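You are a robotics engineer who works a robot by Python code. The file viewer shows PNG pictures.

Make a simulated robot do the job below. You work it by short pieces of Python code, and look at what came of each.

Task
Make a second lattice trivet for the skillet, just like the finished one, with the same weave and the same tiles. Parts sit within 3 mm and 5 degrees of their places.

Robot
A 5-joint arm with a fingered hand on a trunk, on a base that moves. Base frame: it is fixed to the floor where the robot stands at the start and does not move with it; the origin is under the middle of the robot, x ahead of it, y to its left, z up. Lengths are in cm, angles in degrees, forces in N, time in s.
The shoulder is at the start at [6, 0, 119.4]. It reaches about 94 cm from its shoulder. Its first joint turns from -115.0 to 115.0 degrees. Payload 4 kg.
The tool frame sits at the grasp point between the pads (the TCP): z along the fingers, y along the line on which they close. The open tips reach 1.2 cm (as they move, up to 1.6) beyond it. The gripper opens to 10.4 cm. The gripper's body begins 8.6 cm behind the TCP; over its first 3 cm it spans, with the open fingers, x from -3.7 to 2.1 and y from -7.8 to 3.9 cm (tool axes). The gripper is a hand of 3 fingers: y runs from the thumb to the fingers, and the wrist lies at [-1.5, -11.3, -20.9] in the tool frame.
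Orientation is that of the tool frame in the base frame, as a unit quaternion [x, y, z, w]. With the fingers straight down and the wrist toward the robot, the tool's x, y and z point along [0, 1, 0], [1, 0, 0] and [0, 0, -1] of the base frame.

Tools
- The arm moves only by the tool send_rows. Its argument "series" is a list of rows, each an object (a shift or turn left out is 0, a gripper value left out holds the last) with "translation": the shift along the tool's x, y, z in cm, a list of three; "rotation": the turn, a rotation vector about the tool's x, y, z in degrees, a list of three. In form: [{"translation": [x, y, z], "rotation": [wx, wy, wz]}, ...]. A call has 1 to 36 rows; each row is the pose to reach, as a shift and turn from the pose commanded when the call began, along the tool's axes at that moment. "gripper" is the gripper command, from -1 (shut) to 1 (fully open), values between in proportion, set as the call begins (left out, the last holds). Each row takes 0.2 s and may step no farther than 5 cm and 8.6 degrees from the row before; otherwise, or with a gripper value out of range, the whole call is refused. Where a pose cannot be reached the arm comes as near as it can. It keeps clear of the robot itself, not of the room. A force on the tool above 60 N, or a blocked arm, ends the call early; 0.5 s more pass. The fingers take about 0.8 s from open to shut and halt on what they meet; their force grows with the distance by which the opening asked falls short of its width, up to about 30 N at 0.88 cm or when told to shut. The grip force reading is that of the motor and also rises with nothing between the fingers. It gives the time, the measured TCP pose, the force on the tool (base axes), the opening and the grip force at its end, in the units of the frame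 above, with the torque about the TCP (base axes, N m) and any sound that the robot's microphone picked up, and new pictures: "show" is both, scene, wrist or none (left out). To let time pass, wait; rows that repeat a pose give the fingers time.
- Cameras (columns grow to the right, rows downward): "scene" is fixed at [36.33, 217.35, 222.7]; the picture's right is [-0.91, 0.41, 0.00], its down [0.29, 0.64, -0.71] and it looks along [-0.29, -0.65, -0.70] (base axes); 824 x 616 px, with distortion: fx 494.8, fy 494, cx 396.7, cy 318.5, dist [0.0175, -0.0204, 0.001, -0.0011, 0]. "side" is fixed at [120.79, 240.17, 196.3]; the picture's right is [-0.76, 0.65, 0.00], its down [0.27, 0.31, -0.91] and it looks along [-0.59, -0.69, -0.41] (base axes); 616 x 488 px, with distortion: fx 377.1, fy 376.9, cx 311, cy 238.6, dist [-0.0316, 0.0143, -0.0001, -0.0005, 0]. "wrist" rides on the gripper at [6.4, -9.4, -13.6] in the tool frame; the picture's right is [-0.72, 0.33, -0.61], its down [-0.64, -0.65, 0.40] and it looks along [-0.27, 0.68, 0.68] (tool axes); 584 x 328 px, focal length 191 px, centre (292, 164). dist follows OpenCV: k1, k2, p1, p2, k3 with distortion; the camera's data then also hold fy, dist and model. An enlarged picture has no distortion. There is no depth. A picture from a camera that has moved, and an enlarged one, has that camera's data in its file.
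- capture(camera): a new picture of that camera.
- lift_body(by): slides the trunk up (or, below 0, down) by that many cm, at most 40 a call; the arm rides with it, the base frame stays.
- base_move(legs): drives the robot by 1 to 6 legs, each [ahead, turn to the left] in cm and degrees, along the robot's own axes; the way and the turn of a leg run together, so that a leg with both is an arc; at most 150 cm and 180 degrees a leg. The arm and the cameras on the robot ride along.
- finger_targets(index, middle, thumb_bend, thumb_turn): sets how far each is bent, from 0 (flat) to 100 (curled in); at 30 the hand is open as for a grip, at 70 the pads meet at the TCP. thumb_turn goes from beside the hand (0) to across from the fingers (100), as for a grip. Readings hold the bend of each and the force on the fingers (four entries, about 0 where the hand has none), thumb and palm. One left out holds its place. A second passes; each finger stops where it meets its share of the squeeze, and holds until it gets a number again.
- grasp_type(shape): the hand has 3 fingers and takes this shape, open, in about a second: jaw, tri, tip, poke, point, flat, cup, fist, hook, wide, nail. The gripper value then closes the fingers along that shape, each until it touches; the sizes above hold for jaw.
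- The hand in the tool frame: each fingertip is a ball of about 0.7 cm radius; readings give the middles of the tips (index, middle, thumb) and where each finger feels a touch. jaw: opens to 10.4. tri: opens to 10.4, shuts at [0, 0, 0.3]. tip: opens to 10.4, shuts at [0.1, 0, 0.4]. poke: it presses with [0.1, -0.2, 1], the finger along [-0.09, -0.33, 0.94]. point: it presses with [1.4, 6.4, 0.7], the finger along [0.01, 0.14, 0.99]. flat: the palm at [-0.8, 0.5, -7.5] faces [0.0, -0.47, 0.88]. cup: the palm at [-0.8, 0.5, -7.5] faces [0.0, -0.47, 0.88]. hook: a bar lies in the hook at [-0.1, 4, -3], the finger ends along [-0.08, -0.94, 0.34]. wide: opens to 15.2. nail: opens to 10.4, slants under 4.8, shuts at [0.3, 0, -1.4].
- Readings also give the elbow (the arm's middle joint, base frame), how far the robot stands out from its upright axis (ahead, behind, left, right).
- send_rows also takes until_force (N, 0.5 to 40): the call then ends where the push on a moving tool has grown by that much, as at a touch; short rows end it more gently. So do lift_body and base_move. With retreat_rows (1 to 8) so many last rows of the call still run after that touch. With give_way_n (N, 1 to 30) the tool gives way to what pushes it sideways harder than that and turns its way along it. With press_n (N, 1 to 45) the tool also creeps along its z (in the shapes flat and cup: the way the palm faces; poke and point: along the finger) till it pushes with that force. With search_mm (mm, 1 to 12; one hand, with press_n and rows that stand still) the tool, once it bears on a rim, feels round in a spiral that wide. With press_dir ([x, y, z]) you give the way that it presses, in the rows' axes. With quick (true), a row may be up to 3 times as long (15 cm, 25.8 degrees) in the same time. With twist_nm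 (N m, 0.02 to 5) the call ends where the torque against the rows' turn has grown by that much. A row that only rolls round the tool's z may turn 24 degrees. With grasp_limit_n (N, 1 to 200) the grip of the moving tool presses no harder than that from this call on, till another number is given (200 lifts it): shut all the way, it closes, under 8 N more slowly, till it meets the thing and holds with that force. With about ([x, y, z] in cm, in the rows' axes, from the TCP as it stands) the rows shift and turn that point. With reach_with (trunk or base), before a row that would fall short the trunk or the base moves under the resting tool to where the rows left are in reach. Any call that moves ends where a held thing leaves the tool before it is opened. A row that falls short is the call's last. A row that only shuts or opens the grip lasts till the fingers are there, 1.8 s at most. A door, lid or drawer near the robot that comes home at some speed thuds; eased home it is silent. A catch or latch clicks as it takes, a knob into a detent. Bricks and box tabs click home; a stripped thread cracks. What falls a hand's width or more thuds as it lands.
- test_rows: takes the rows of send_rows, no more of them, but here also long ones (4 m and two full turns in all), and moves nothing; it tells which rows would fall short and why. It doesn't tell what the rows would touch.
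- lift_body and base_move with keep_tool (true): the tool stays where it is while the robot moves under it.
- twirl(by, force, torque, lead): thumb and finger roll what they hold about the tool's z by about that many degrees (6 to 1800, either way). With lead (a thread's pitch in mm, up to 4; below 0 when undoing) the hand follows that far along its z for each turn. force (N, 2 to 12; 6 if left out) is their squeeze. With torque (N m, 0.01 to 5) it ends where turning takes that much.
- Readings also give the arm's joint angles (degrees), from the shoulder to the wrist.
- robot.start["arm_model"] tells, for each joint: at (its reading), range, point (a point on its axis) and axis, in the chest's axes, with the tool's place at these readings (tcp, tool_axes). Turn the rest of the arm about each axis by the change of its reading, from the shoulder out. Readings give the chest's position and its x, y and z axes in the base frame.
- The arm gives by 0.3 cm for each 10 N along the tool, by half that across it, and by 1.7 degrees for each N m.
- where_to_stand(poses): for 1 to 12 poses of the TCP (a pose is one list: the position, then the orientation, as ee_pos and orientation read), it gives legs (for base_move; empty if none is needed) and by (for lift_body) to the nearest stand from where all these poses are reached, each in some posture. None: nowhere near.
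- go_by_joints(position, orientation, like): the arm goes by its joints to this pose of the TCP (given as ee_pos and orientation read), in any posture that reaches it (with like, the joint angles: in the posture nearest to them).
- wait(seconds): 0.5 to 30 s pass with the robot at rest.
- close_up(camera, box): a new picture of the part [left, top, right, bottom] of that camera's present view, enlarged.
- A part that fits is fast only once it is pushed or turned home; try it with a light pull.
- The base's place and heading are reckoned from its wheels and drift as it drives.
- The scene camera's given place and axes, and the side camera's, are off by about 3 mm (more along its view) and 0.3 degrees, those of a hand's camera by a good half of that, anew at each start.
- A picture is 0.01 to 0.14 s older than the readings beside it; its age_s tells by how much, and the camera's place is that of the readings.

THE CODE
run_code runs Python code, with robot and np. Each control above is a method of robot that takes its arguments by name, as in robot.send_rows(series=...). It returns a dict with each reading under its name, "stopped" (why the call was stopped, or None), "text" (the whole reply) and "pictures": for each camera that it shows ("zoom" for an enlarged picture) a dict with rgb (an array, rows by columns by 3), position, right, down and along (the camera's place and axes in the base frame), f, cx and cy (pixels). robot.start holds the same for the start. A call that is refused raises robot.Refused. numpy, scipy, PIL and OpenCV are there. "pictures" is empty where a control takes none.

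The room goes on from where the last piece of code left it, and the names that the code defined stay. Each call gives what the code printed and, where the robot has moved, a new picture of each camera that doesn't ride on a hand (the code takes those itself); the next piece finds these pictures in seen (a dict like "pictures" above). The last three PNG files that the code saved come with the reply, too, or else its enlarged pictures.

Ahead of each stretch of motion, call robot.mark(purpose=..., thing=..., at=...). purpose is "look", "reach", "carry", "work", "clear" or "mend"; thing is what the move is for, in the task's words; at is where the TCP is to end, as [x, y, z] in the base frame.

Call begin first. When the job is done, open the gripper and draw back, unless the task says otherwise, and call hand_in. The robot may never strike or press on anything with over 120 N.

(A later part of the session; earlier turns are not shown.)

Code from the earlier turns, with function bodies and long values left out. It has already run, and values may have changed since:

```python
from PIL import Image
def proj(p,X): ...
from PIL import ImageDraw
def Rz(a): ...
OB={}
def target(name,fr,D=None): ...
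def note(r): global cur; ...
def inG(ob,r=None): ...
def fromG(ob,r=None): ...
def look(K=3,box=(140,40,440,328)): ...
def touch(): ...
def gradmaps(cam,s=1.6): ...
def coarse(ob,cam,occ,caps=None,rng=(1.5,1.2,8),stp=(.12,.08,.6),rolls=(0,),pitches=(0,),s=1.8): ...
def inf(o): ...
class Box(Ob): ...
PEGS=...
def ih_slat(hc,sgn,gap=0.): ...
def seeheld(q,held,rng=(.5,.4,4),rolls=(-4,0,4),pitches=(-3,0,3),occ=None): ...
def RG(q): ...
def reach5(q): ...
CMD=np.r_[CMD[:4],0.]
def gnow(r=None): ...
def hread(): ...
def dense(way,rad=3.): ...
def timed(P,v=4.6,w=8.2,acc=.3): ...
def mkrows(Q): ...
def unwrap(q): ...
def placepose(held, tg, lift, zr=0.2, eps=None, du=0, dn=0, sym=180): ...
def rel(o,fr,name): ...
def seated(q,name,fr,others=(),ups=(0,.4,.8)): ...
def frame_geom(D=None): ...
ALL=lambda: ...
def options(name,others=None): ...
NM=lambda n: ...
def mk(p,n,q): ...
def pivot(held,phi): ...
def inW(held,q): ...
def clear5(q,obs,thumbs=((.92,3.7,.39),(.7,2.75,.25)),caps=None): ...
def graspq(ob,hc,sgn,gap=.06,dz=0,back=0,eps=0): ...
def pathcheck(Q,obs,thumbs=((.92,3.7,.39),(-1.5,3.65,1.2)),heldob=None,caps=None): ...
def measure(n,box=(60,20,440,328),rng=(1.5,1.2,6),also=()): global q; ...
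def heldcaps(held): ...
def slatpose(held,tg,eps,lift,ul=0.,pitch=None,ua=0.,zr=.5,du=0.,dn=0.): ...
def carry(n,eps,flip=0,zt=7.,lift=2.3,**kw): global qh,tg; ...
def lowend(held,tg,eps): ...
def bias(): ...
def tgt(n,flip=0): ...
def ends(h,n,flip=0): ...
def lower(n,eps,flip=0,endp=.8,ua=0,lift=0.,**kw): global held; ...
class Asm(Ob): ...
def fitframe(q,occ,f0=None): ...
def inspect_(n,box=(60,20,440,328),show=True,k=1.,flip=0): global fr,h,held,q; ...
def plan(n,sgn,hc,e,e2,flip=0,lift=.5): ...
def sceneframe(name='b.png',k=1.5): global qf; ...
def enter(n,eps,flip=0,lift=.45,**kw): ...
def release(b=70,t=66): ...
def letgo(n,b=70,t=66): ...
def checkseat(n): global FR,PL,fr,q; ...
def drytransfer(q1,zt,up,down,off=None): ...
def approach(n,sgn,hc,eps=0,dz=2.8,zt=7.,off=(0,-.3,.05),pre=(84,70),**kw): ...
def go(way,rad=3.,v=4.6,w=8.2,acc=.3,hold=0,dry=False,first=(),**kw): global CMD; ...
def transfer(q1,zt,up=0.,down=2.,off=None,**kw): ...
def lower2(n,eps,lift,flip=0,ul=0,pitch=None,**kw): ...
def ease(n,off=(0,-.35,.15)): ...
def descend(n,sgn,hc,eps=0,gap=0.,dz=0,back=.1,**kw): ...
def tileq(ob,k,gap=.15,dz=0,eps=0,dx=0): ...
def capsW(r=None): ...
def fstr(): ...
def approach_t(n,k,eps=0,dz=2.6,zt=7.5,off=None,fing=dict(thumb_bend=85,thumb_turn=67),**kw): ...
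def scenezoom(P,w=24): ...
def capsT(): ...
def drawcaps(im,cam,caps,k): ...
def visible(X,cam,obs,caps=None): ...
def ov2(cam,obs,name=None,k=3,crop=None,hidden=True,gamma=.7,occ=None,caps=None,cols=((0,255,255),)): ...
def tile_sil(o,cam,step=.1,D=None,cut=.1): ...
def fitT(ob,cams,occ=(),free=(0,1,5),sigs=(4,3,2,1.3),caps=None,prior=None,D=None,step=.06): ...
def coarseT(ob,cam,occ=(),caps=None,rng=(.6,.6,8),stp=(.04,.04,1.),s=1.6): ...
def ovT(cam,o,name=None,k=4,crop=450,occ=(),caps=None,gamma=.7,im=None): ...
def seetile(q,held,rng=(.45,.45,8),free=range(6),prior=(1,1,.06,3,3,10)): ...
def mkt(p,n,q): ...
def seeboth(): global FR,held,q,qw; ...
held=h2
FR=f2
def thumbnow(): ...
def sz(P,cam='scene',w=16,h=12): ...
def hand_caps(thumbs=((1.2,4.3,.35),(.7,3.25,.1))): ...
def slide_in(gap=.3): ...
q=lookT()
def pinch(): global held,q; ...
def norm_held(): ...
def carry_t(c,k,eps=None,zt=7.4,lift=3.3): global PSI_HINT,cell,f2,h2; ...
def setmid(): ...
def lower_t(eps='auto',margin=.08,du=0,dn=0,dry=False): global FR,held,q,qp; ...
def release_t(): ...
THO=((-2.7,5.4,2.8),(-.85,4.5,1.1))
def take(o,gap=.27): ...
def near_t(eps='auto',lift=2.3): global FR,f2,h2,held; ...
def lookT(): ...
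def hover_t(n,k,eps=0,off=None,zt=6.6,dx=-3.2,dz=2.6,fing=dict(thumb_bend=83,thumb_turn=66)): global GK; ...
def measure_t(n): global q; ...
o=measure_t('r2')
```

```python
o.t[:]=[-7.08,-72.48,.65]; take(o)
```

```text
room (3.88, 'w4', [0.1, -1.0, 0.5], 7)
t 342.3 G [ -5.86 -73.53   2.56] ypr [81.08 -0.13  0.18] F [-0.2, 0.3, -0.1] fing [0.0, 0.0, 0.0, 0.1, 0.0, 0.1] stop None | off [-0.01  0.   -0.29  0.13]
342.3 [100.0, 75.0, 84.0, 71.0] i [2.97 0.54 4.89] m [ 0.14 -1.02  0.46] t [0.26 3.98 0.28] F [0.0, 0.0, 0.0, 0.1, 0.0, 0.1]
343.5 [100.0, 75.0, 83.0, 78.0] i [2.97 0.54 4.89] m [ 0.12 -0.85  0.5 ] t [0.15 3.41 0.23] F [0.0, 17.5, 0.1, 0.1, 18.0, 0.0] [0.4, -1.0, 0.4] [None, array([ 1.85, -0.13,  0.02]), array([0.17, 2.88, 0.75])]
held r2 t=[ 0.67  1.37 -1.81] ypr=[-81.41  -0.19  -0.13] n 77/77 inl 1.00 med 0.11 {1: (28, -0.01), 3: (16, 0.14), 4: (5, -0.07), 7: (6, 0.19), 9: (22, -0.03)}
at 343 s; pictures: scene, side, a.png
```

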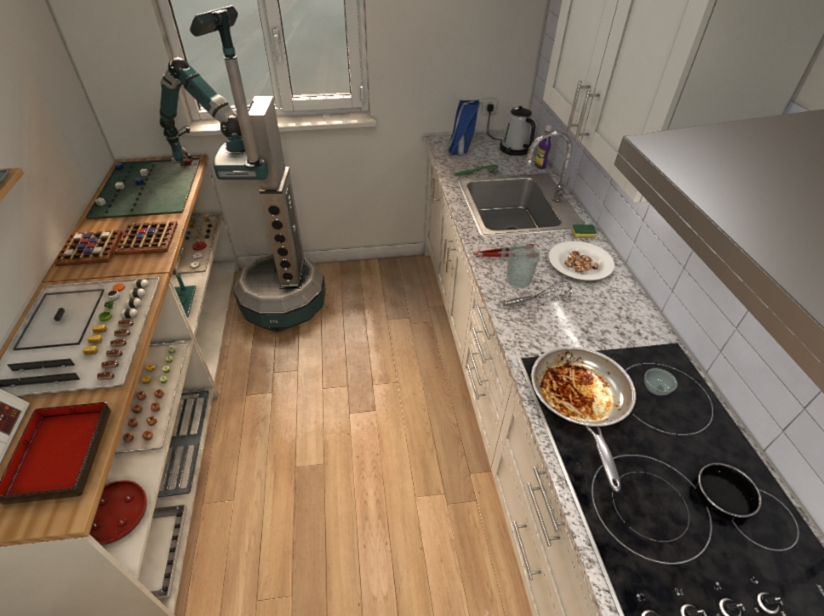

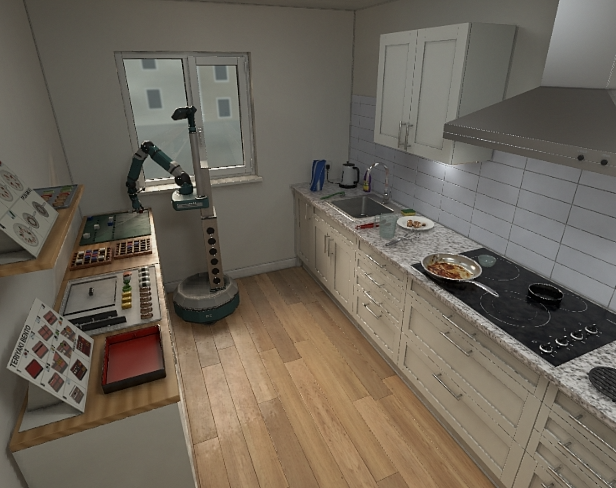

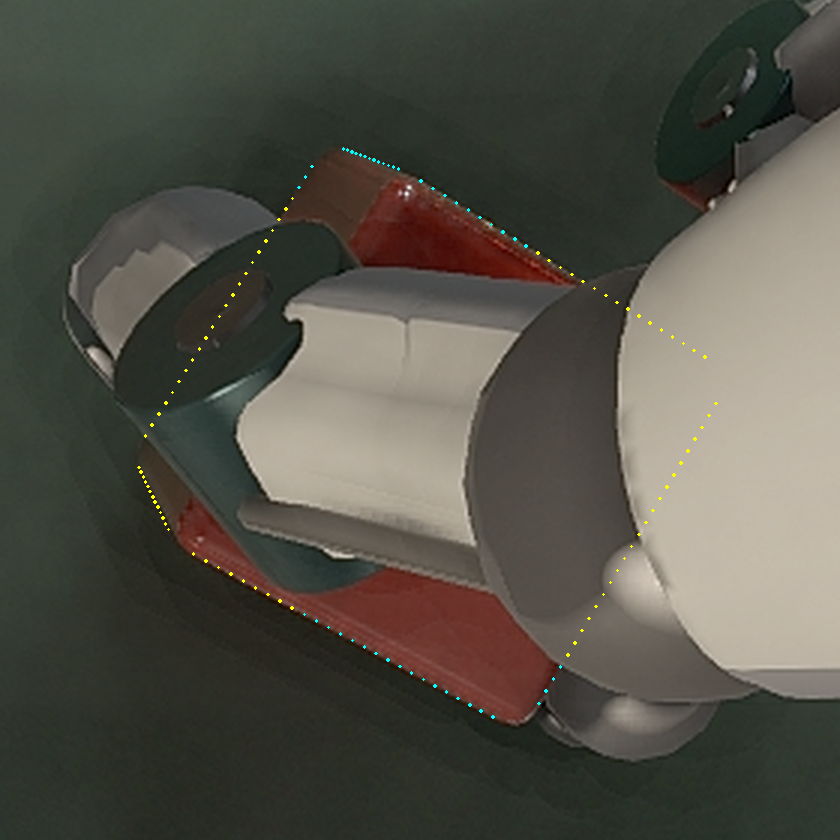

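```python
setmid(); carry_t((3,3),2,lift=3.2)
```

```text
place [ -1.78   3.34   3.83 170.08  -0.23] r2 t=[-2.68  2.1   2.03] ypr=[178.67   0.     0.  ] [  63.5 -115.1   55. ] [(-0.44, 'c23', [-0.2, 3.8, 0.1]), (-0.16, 'L4', [3.4, -1.1, -0.2]), (-0.07, 'D4', [1.9, -1.0, -0.1])]
22 (1.15, 'c32', [-0.6, 2.3, -1.4], 19) (1.75, 'c23', [0.1, 3.4, 0.2], 19)
t 348.2 G [-1.81  3.32  5.95] ypr [170.24   0.15  -0.17] F [0.1, -0.6, -0.5] fing [0.1, 9.9, 0.0, 0.1, 10.1, 0.0] stop None | off [-0.03 -0.01 -0.08  0.15]
348.2 [100.0, 75.0, 84.0, 77.0] i [2.97 0.54 4.89] m [ 0.07 -0.89  0.69] t [0.15 3.41 0.23] F [0.1, 9.9, 0.0, 0.1, 10.1, 0.0]
held r2 t=[ 0.6   1.69 -1.98] ypr=[ 8.82 -0.31  2.16] n 81/103 inl 0.96 med 0.15 {2: (7, -0.04), 5: (27, -0.0), 7: (18, 0.01), 9: (7, 0.44), 11: (22, 0.02)}
frame frame t=[-0.64  0.01  0.22] ypr=[-1.43  0.12 -0.21] n 4644/4739 inl 0.76 med 0.54
at 348 s; pictures: scene, side, a.png, b.png
```

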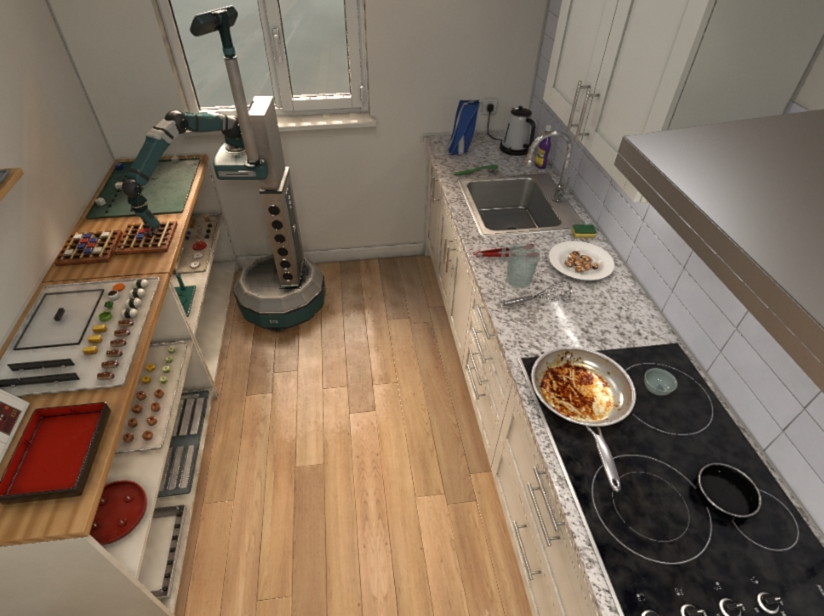

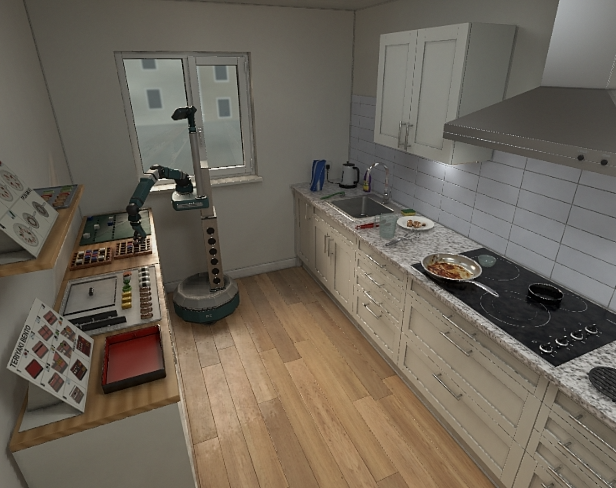

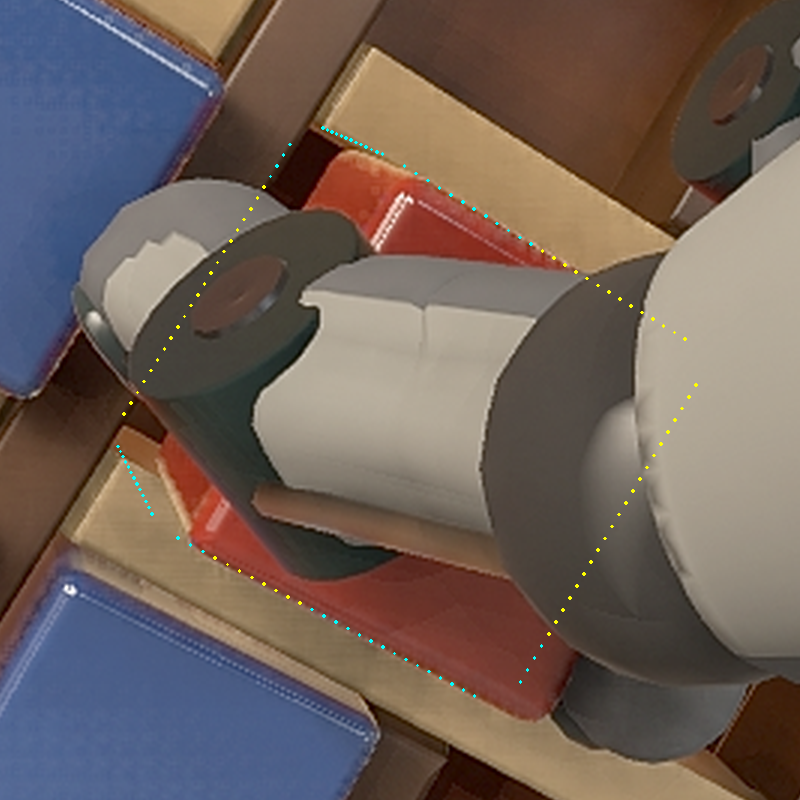

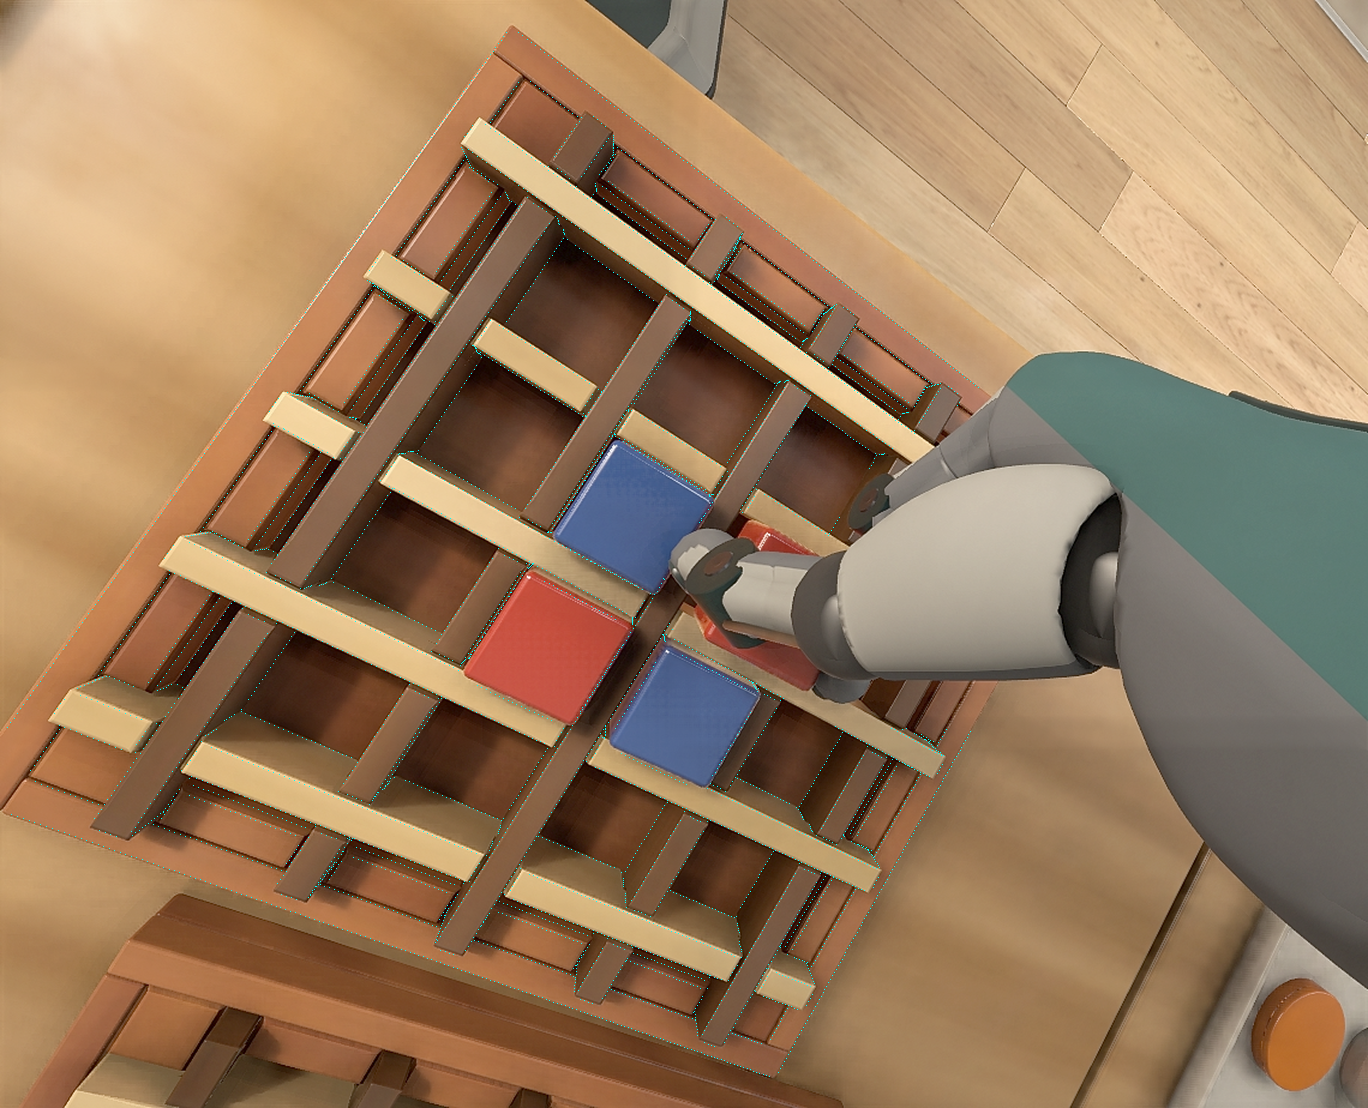

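```python
def seetile(q,held,rng=(.2,.2,5),free=range(6),prior=(1,1,.06,3,3,10)):
    C=[]
    for oc in (fromG(held),coarseT(fromG(held),q,rng=rng)[0]):
        o=fitT(fitT(oc,[q]),[q],free=free,prior=prior); C.append((o.info['n']*o.info['inl']-60*np.linalg.norm((o.t+o.R@[0,0,2]-fromG(held).t-fromG(held).R@[0,0,2])[:2]),o))
    return max(C,key=lambda c:c[0])[1]
q=lookT(); o=seetile(q,held); print(inG(o),inf(o),o.info['edges'],o.info['sd'].round(2)); ovT(q,o,'a.png',k=3,crop=400)
h2=inG(o); f2=fitframe(qw,[o]); print(f2); _h=held; lower_t(dry=True); held=_h
qs=sz(o.t+[0,0,1]); Image.fromarray((255*(qs['rgb']/255.)**.7).astype(np.uint8)).save('b.png')
```

```text
r2 t=[ 0.66  1.33 -1.96] ypr=[ 9.1  -0.2   0.13] n 75/75 inl 0.96 med 0.08 {1: (6, -0.09), 2: (4, 0.01), 5: (29, -0.03), 7: (14, -0.01), 11: (22, 0.02)} [0.01 0.02 0.08 1.5  0.32 0.62]
frame t=[-0.64  0.01  0.22] ypr=[-1.43  0.12 -0.21]
lift 1.35 [ -1.7    3.25   4.53 169.47  -0.23] r2 t=[-2.59  2.06  2.58] ypr=[178.57  -0.33   0.33] [(0.08, 'c23', [-0.2, 3.8, 0.1]), (0.46, 'L4', [3.4, -1.1, -0.0]), (0.47, 'D4', [4.5, -1.2, -0.1])]
at 348 s; pictures: a.png, b.png
```

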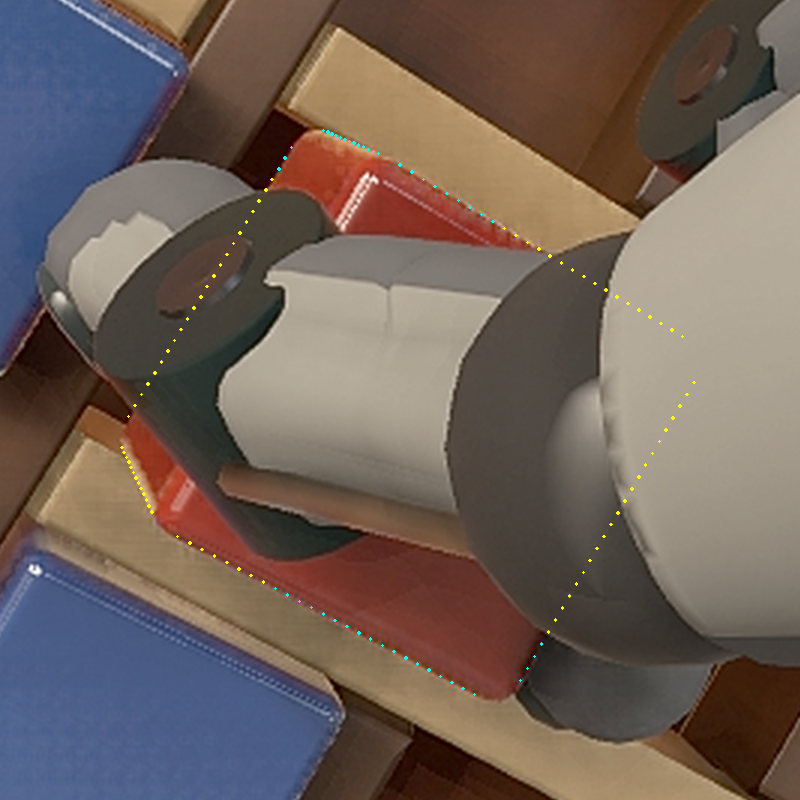

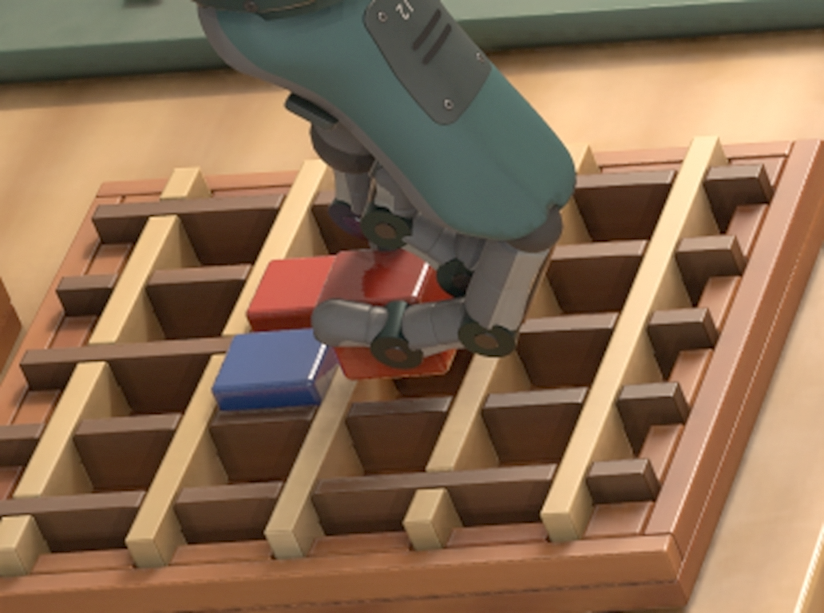

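```python
lower_t(margin=.1)
```

```text
lift 1.40 [ -1.7    3.25   4.58 169.47  -0.23] r2 t=[-2.59  2.06  2.63] ypr=[178.57  -0.33   0.33] [(0.13, 'c23', [-0.2, 3.8, 0.1]), (0.51, 'L4', [3.4, -1.1, -0.0]), (0.52, 'D4', [4.5, -1.2, -0.1])]
t 350.1 G [-1.72  3.27  4.64] ypr [169.17   0.14  -0.09] F [0.0, -0.1, -0.9] fing [0.1, 9.7, 0.0, 0.0, 9.9, 0.0] stop None | off [-0.02  0.01  0.06 -0.3 ]
350.1 [100.0, 75.0, 84.0, 77.0] i [2.97 0.54 4.89] m [ 0.07 -0.89  0.69] t [0.15 3.41 0.23] F [0.1, 9.7, 0.0, 0.0, 9.9, 0.0]
held r2 t=[ 0.64  1.32 -1.99] ypr=[8.41 0.62 0.88] | vs seat [ 0.01 -0.    1.39] n 75/75 inl 0.99 med 0.20
at 350 s; pictures: scene, side, a.png
```

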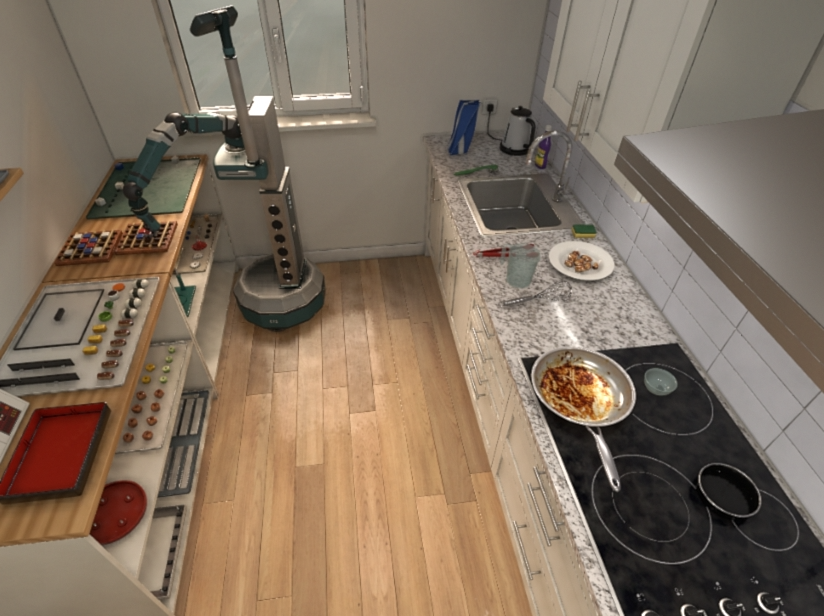

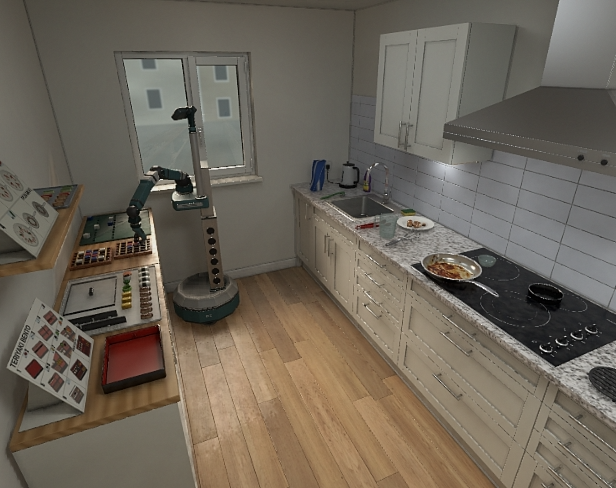

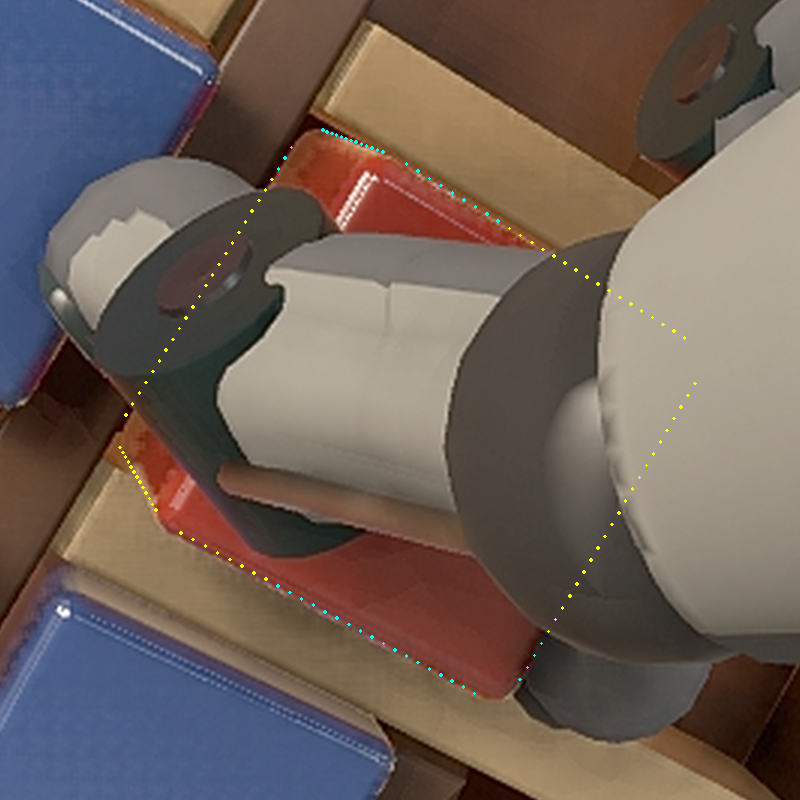

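```python
release_t()
```

```text
351.4 [100.0, 75.0, 35.0, 67.0] i [2.97 0.54 4.89] m [ 0.07 -0.89  0.69] t [-1.61  4.79  1.59] F [0.0, 0.0, 0.0, 0.0, 0.0, 0.1] [-0.1, -0.6, 0.2] None
at 351 s; pictures: scene, side, b.png
```

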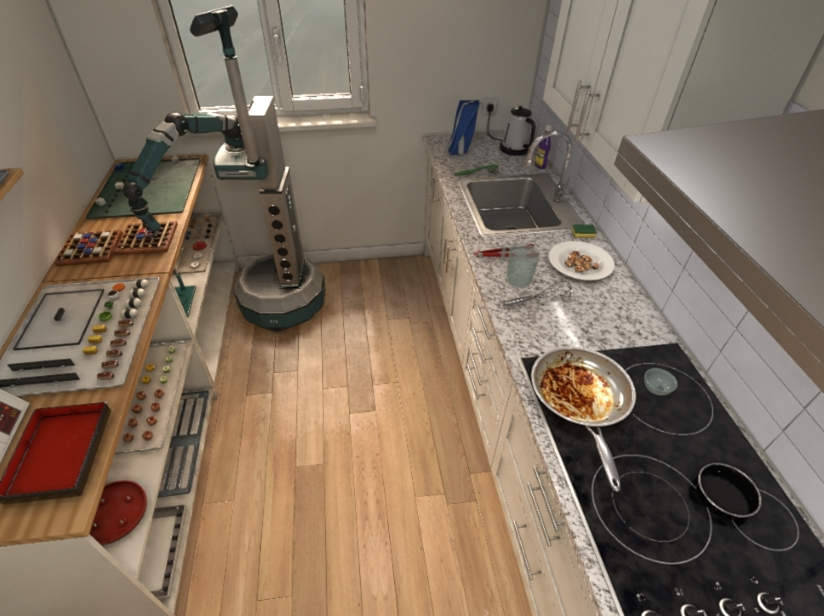

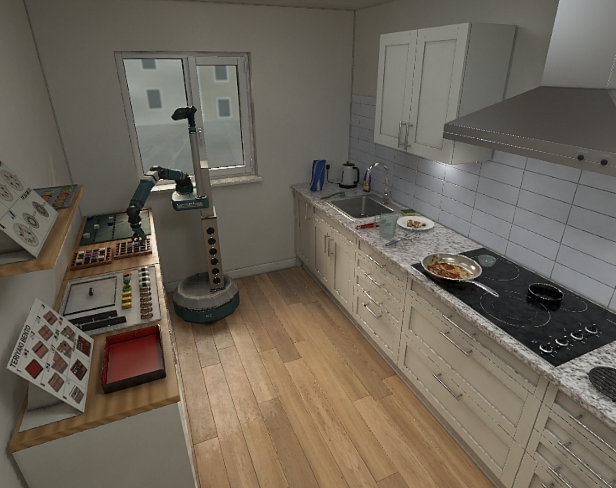

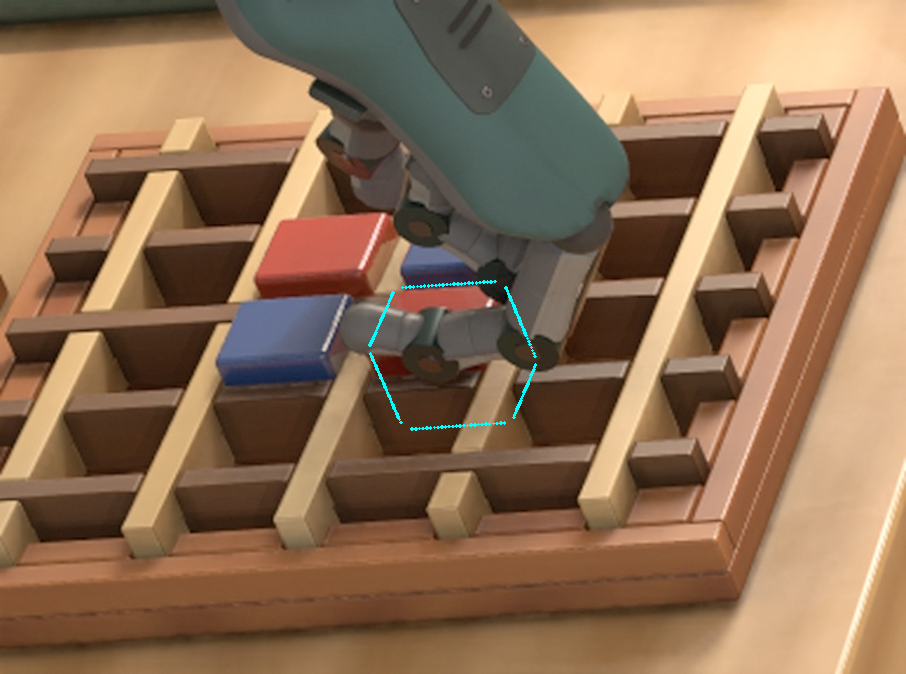

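```python
hover_t('b3',1,fing=dict(thumb_bend=84,thumb_turn=63)); o=measure_t('b3')
```

```text
18 rows, least room (1.55, 'c33', [4.5, -1.2, -0.1], 0)
t 355.4 G [ 17.06 -51.63   4.99] ypr [72.51 -0.04  0.05] F [-0.5, -0.8, -0.9] fing [0.0, 0.0, 0.1, 0.0, 0.0, 0.1] stop None | off [ 0.04 -0.08 -0.11 -0.25]
355.4 [100.0, 75.0, 33.0, 64.0] i [2.97 0.54 4.89] m [ 0.07 -0.89  0.69] t [-2.45  5.32  2.6 ] F [0.0, 0.0, 0.1, 0.0, 0.0, 0.1]
356.7 [100.0, 75.0, 36.0, 67.0] i [2.97 0.54 4.89] m [ 0.07 -0.89  0.69] t [-0.75  4.66  1.02] F [0.0, 0.0, 0.0, 0.1, 0.0, 0.0] [ 0.05 -0.08 -0.1  -0.11]
was [ 15.07 -53.46   0.3 ] -14.24 now [ 15.13 -53.28   0.67] -15.12 n 100/100 inl 1.00 med 0.07 [0.02 0.02 0.07 0.34] {8: (22, 0.03), 1: (42, -0.01), 4: (7, 0.22), 7: (29, -0.02)}
at 357 s; pictures: scene, side, a.png
```

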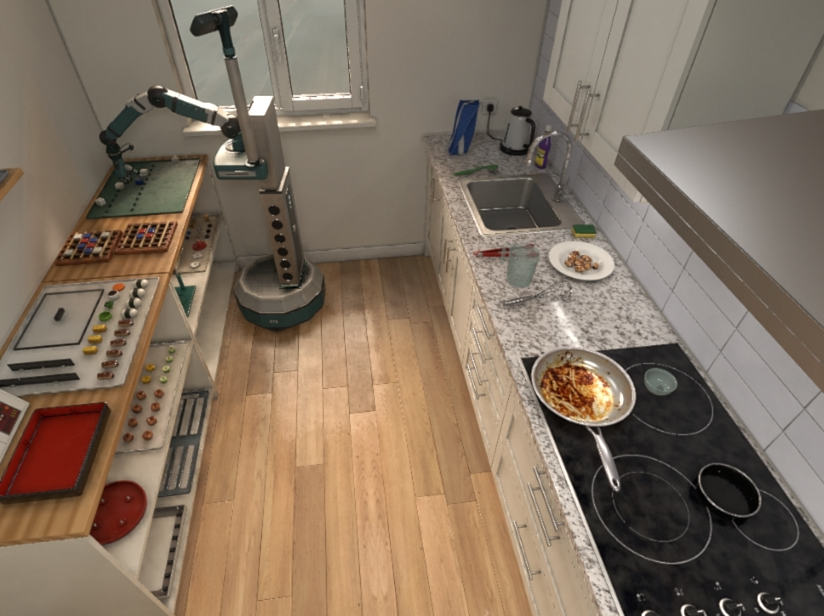

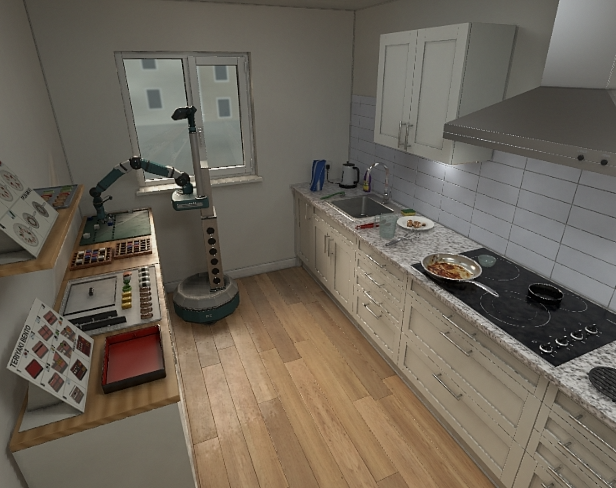

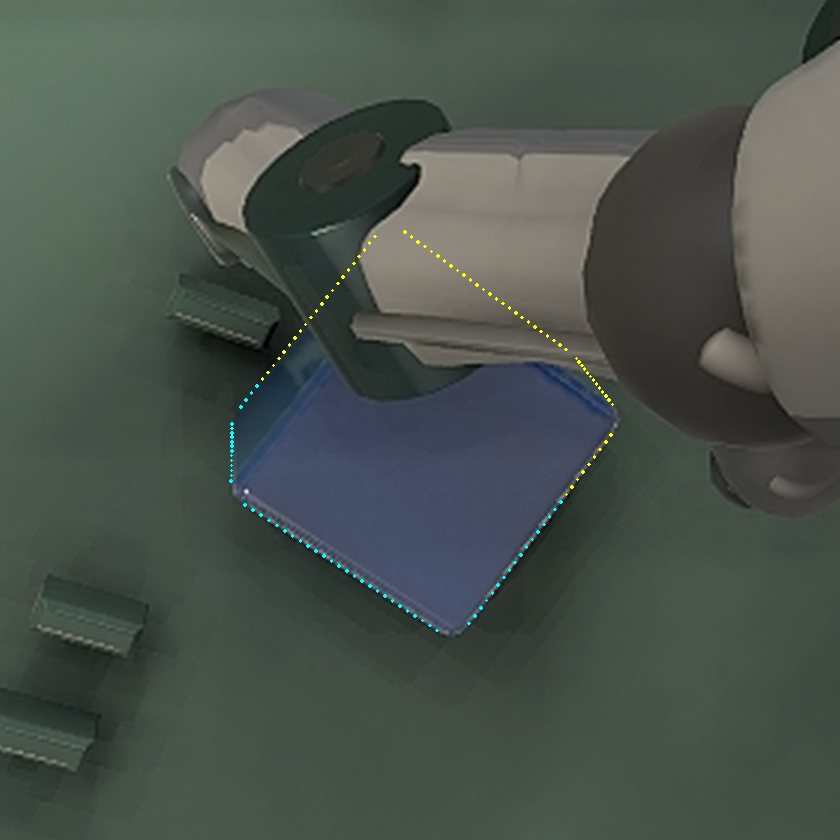

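```python
q=lookT(); im=Image.fromarray((255*(q['rgb']/255.)**.7).astype(np.uint8)).resize((1168,880),Image.LANCZOS); d=ImageDraw.Draw(im); g,Rg=gnow()
for P,c in (((-.75,4.66,1.02),'red'),((.5,3.94,.24),'yellow'),((.5,4.3,.3),'cyan')):
    u=(proj(q,g+Rg@np.array(P))[0]+.5)*2; rr=.7*q['f']*2/((g+Rg@np.array(P)-q['position'])@q['along']); d.ellipse([u[0]-rr,u[1]-rr,u[0]+rr,u[1]+rr],outline=c)
im.save('a.png')
```

```text
at 357 s; pictures: a.png
```

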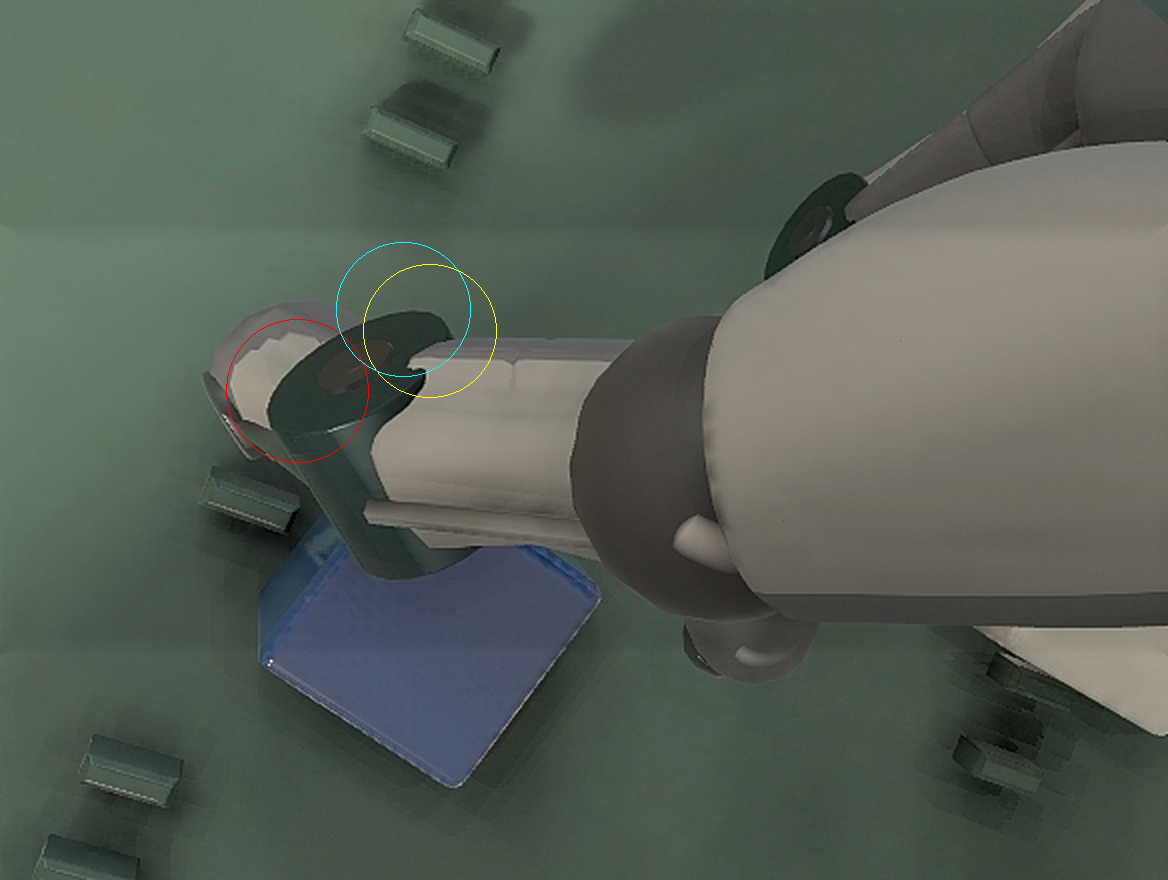

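```python
TIH=np.array([.8,1.32,-2.15]); TY=6.5
o.t[:2]+=.5*(hread()-CMD)[:2]; OB['b3']=o; slide_in(.25); ovT(lookT(),o,'a.png',k=3,crop=420)
```

```text
room (1.05, 'peg', [0.5, 3.9, 0.2], 7)
t 358.6 G [ 16.26 -54.57   2.68] ypr [68.35 -0.01 -0.08] F [1.3, 0.5, 0.6] fing [0.0, 0.2, 0.0, 0.1, 0.1, 0.0] stop None | off [-0.06  0.07 -0.14 -0.02]
358.6 [100.0, 75.0, 87.0, 68.0] i [2.97 0.54 4.89] m [ 0.07 -0.89  0.69] t [0.79 4.17 0.35] F [0.0, 0.2, 0.0, 0.1, 0.1, 0.0]
at 359 s; pictures: scene, side, a.png
```

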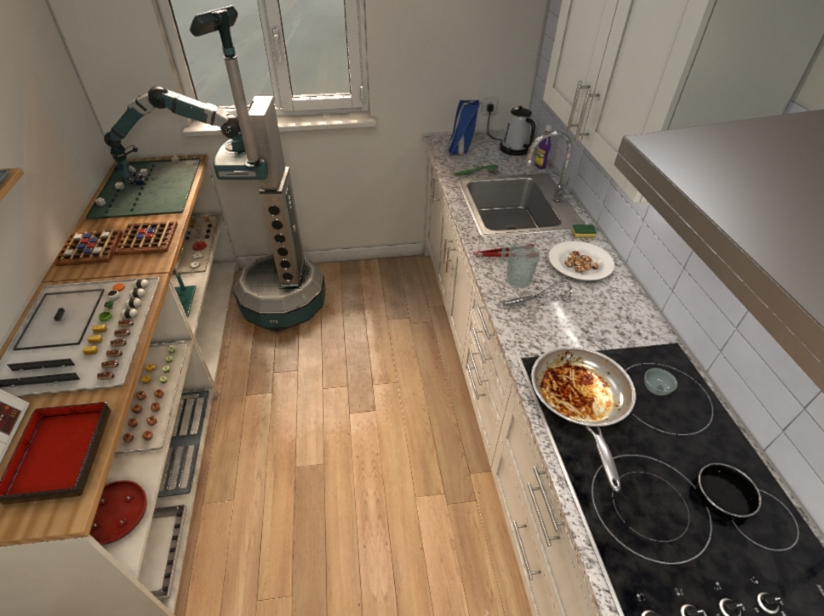

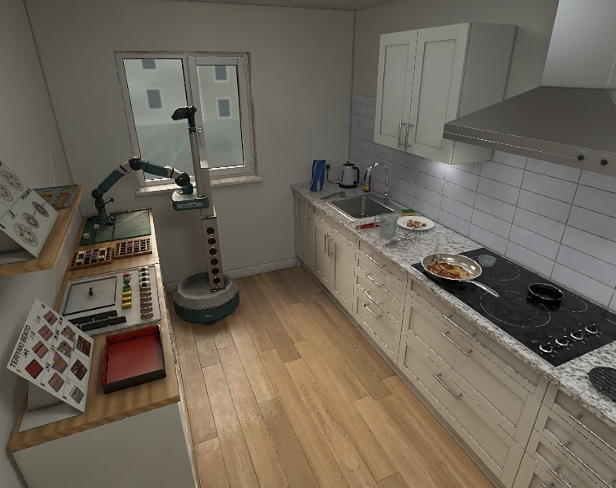

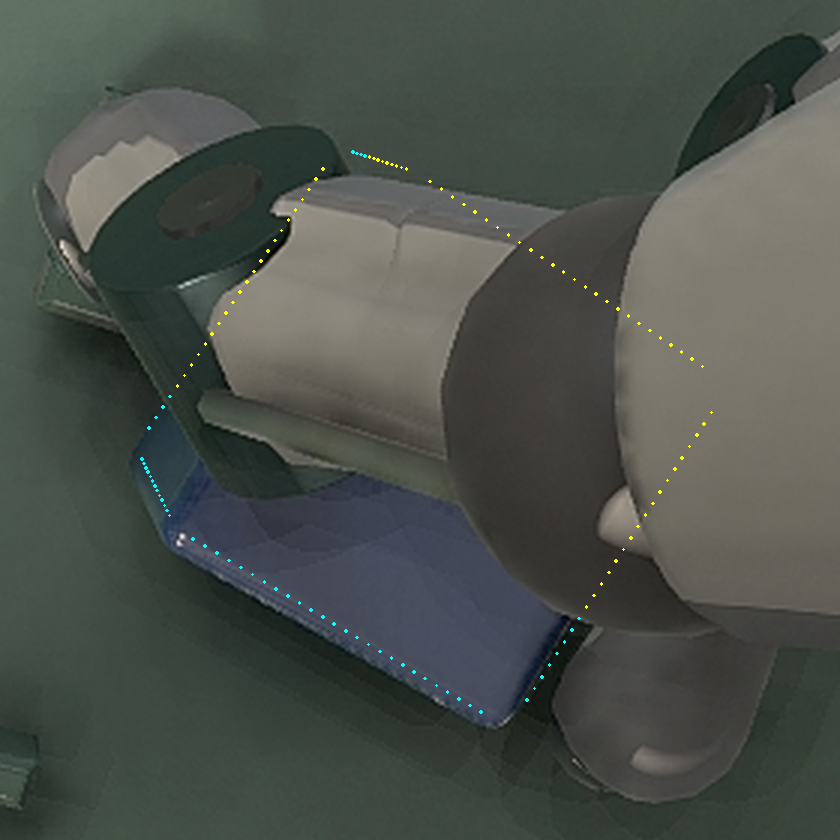

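```python
def pinch():
    global held,q
    n=GK[0]; note(robot.finger_targets(thumb_bend=87,thumb_turn=85)); print(fstr(),cur['ft_force'],touch()); setmid()
    g=inG(OB[n]); g.t[1]=TIH[1]; q=lookT(); o=seetile(q,g,rng=(.35,.35,7),prior=(1,1,.1,3,3,10)); held=inG(o); print('held',held,inf(o),o.info['edges']); ovT(q,o,'a.png',k=3,crop=420)
pinch()
```

```text
359.7 [100.0, 75.0, 85.0, 77.0] i [2.97 0.54 4.89] m [ 0.17 -1.06  0.64] t [0.68 3.39 0.25] F [0.1, 10.1, 0.1, 0.0, 10.2, 0.1] [-0.6, 0.6, 0.3] [None, array([ 1.53, -0.11,  0.01]), array([0.55, 2.86, 0.25])]
held b3 t=[ 0.56  1.19 -2.74] ypr=[-78.8    0.57   0.61] n 79/88 inl 0.99 med 0.08 {8: (20, -0.0), 1: (42, -0.01), 4: (8, -0.07), 7: (9, -0.01)}
at 360 s; pictures: scene, side, a.png
```

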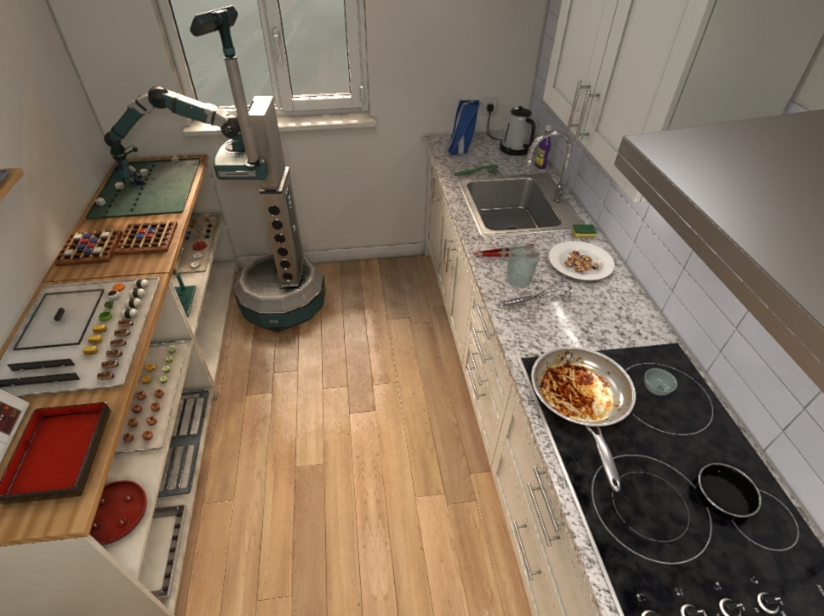

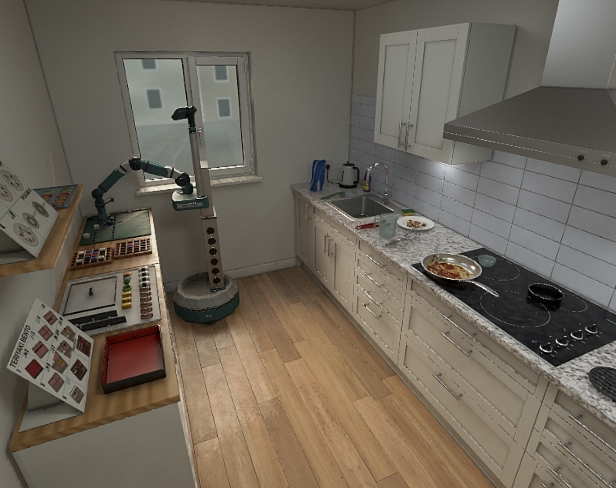

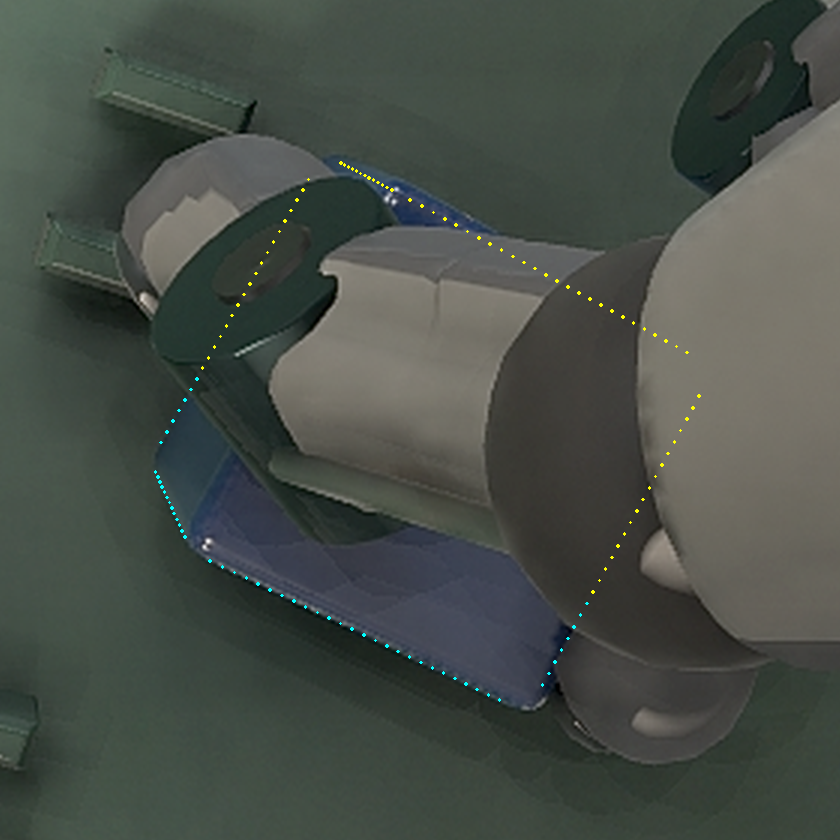

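```python
g=held.copy(); g.t[2]=-2.28; g.t[1]=1.3; g.R=Rz(g.yaw())
o=fitT(fromG(g),[q],sigs=(6,4,3,2,1.3)); held=inG(o); print(held,inf(o),o.info['edges']); ovT(q,o,'c.png',k=3,crop=420)
def seetile(q,held,rng=(.2,.2,5),free=range(6),prior=(1,1,.02,3,3,10)):
    C=[]
    for oc in (fromG(held),coarseT(fromG(held),q,rng=rng)[0]):
        o=fitT(fitT(oc,[q]),[q],free=free,prior=prior); C.append((o.info['n']*o.info['inl']-60*np.linalg.norm((o.t+o.R@[0,0,2]-fromG(held).t-fromG(held).R@[0,0,2])[:2]),o))
    return max(C,key=lambda c:c[0])[1]
norm_held(); PSI_HINT=90.
for e in (0,1,2,3): print(e,np.round(reach5(placepose(held,target((4,3),FR),1.,sym=90,eps=e)[0]),1))
```

```text
b3 t=[ 0.59  1.27 -2.28] ypr=[-78.81   0.     0.  ] n 76/87 inl 0.97 med 0.10 {8: (20, 0.05), 1: (42, -0.04), 4: (8, 0.18), 7: (6, -0.01)}
0 [ 69.1 -25.   52.4]
1 [ 68.7 -25.   52.4]
2 [ 68.2 -25.   52.4]
3 [ 67.8 -24.9  52.4]
at 360 s; pictures: c.png
```

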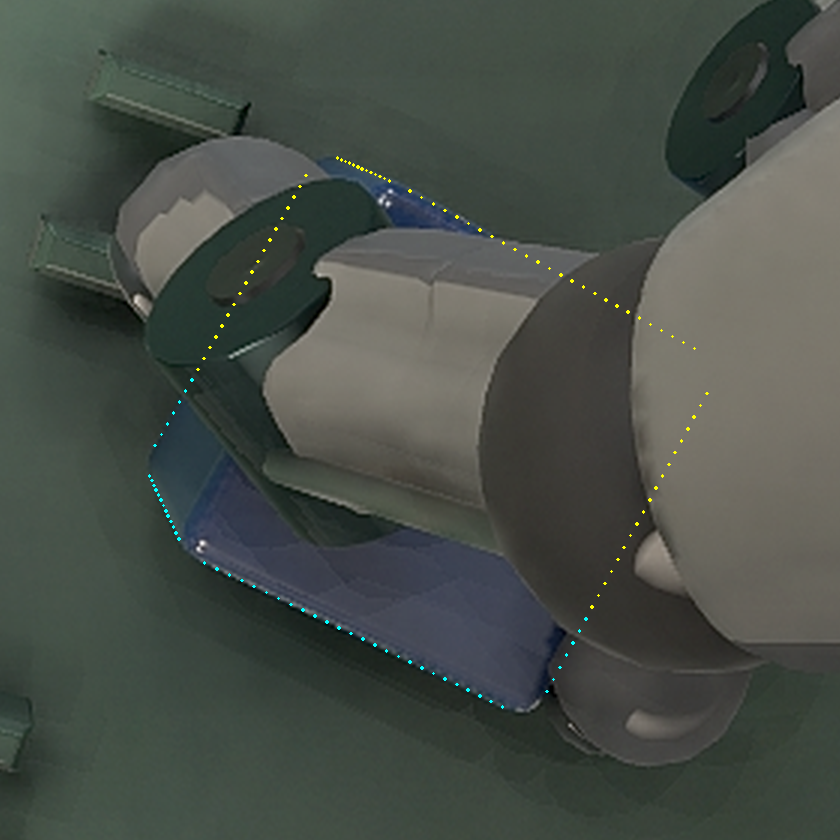

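```python
carry_t((4,3),1,eps=0,zt=7.6)
```

```text
place [-1.37  5.2   4.48 77.38  0.  ] b3 t=[-2.49  6.06  2.2 ] ypr=[88.57  0.    0.  ] [ 69.1 -25.   52.4] [(0.4, 'D5', [3.4, -1.2, -0.1]), (0.52, 'L3', [2.3, -1.2, 0.0]), (0.79, 'L4', [0.7, 3.4, 0.3])]
19 (1.08, 'c33', [-0.7, 2.1, -1.9], 14) (2.55, 'c32', [4.6, -1.3, -0.1], 12)
t 363.9 G [-1.42  5.09  6.88] ypr [77.3  -0.11 -0.08] F [-0.3, -0.7, -1.1] fing [0.0, 9.5, 0.1, 0.0, 9.4, 0.1] stop None | off [-0.05 -0.11  0.1  -0.08]
363.9 [100.0, 75.0, 85.0, 77.0] i [2.97 0.54 4.89] m [ 0.17 -1.06  0.64] t [0.54 3.41 0.24] F [0.0, 9.5, 0.1, 0.0, 9.4, 0.1]
held b3 t=[ 0.74  1.46 -2.2 ] ypr=[11.66 -1.33  0.33] n 97/105 inl 0.92 med 0.08 {1: (6, -1.18), 2: (3, -0.22), 5: (42, -0.04), 7: (8, 0.12), 9: (20, -0.1), 11: (18, 0.03)}
frame frame t=[-0.58  0.21  0.08] ypr=[-1.24  0.26 -0.16] n 4115/4239 inl 0.75 med 0.55
at 364 s; pictures: scene, side, a.png, b.png
```

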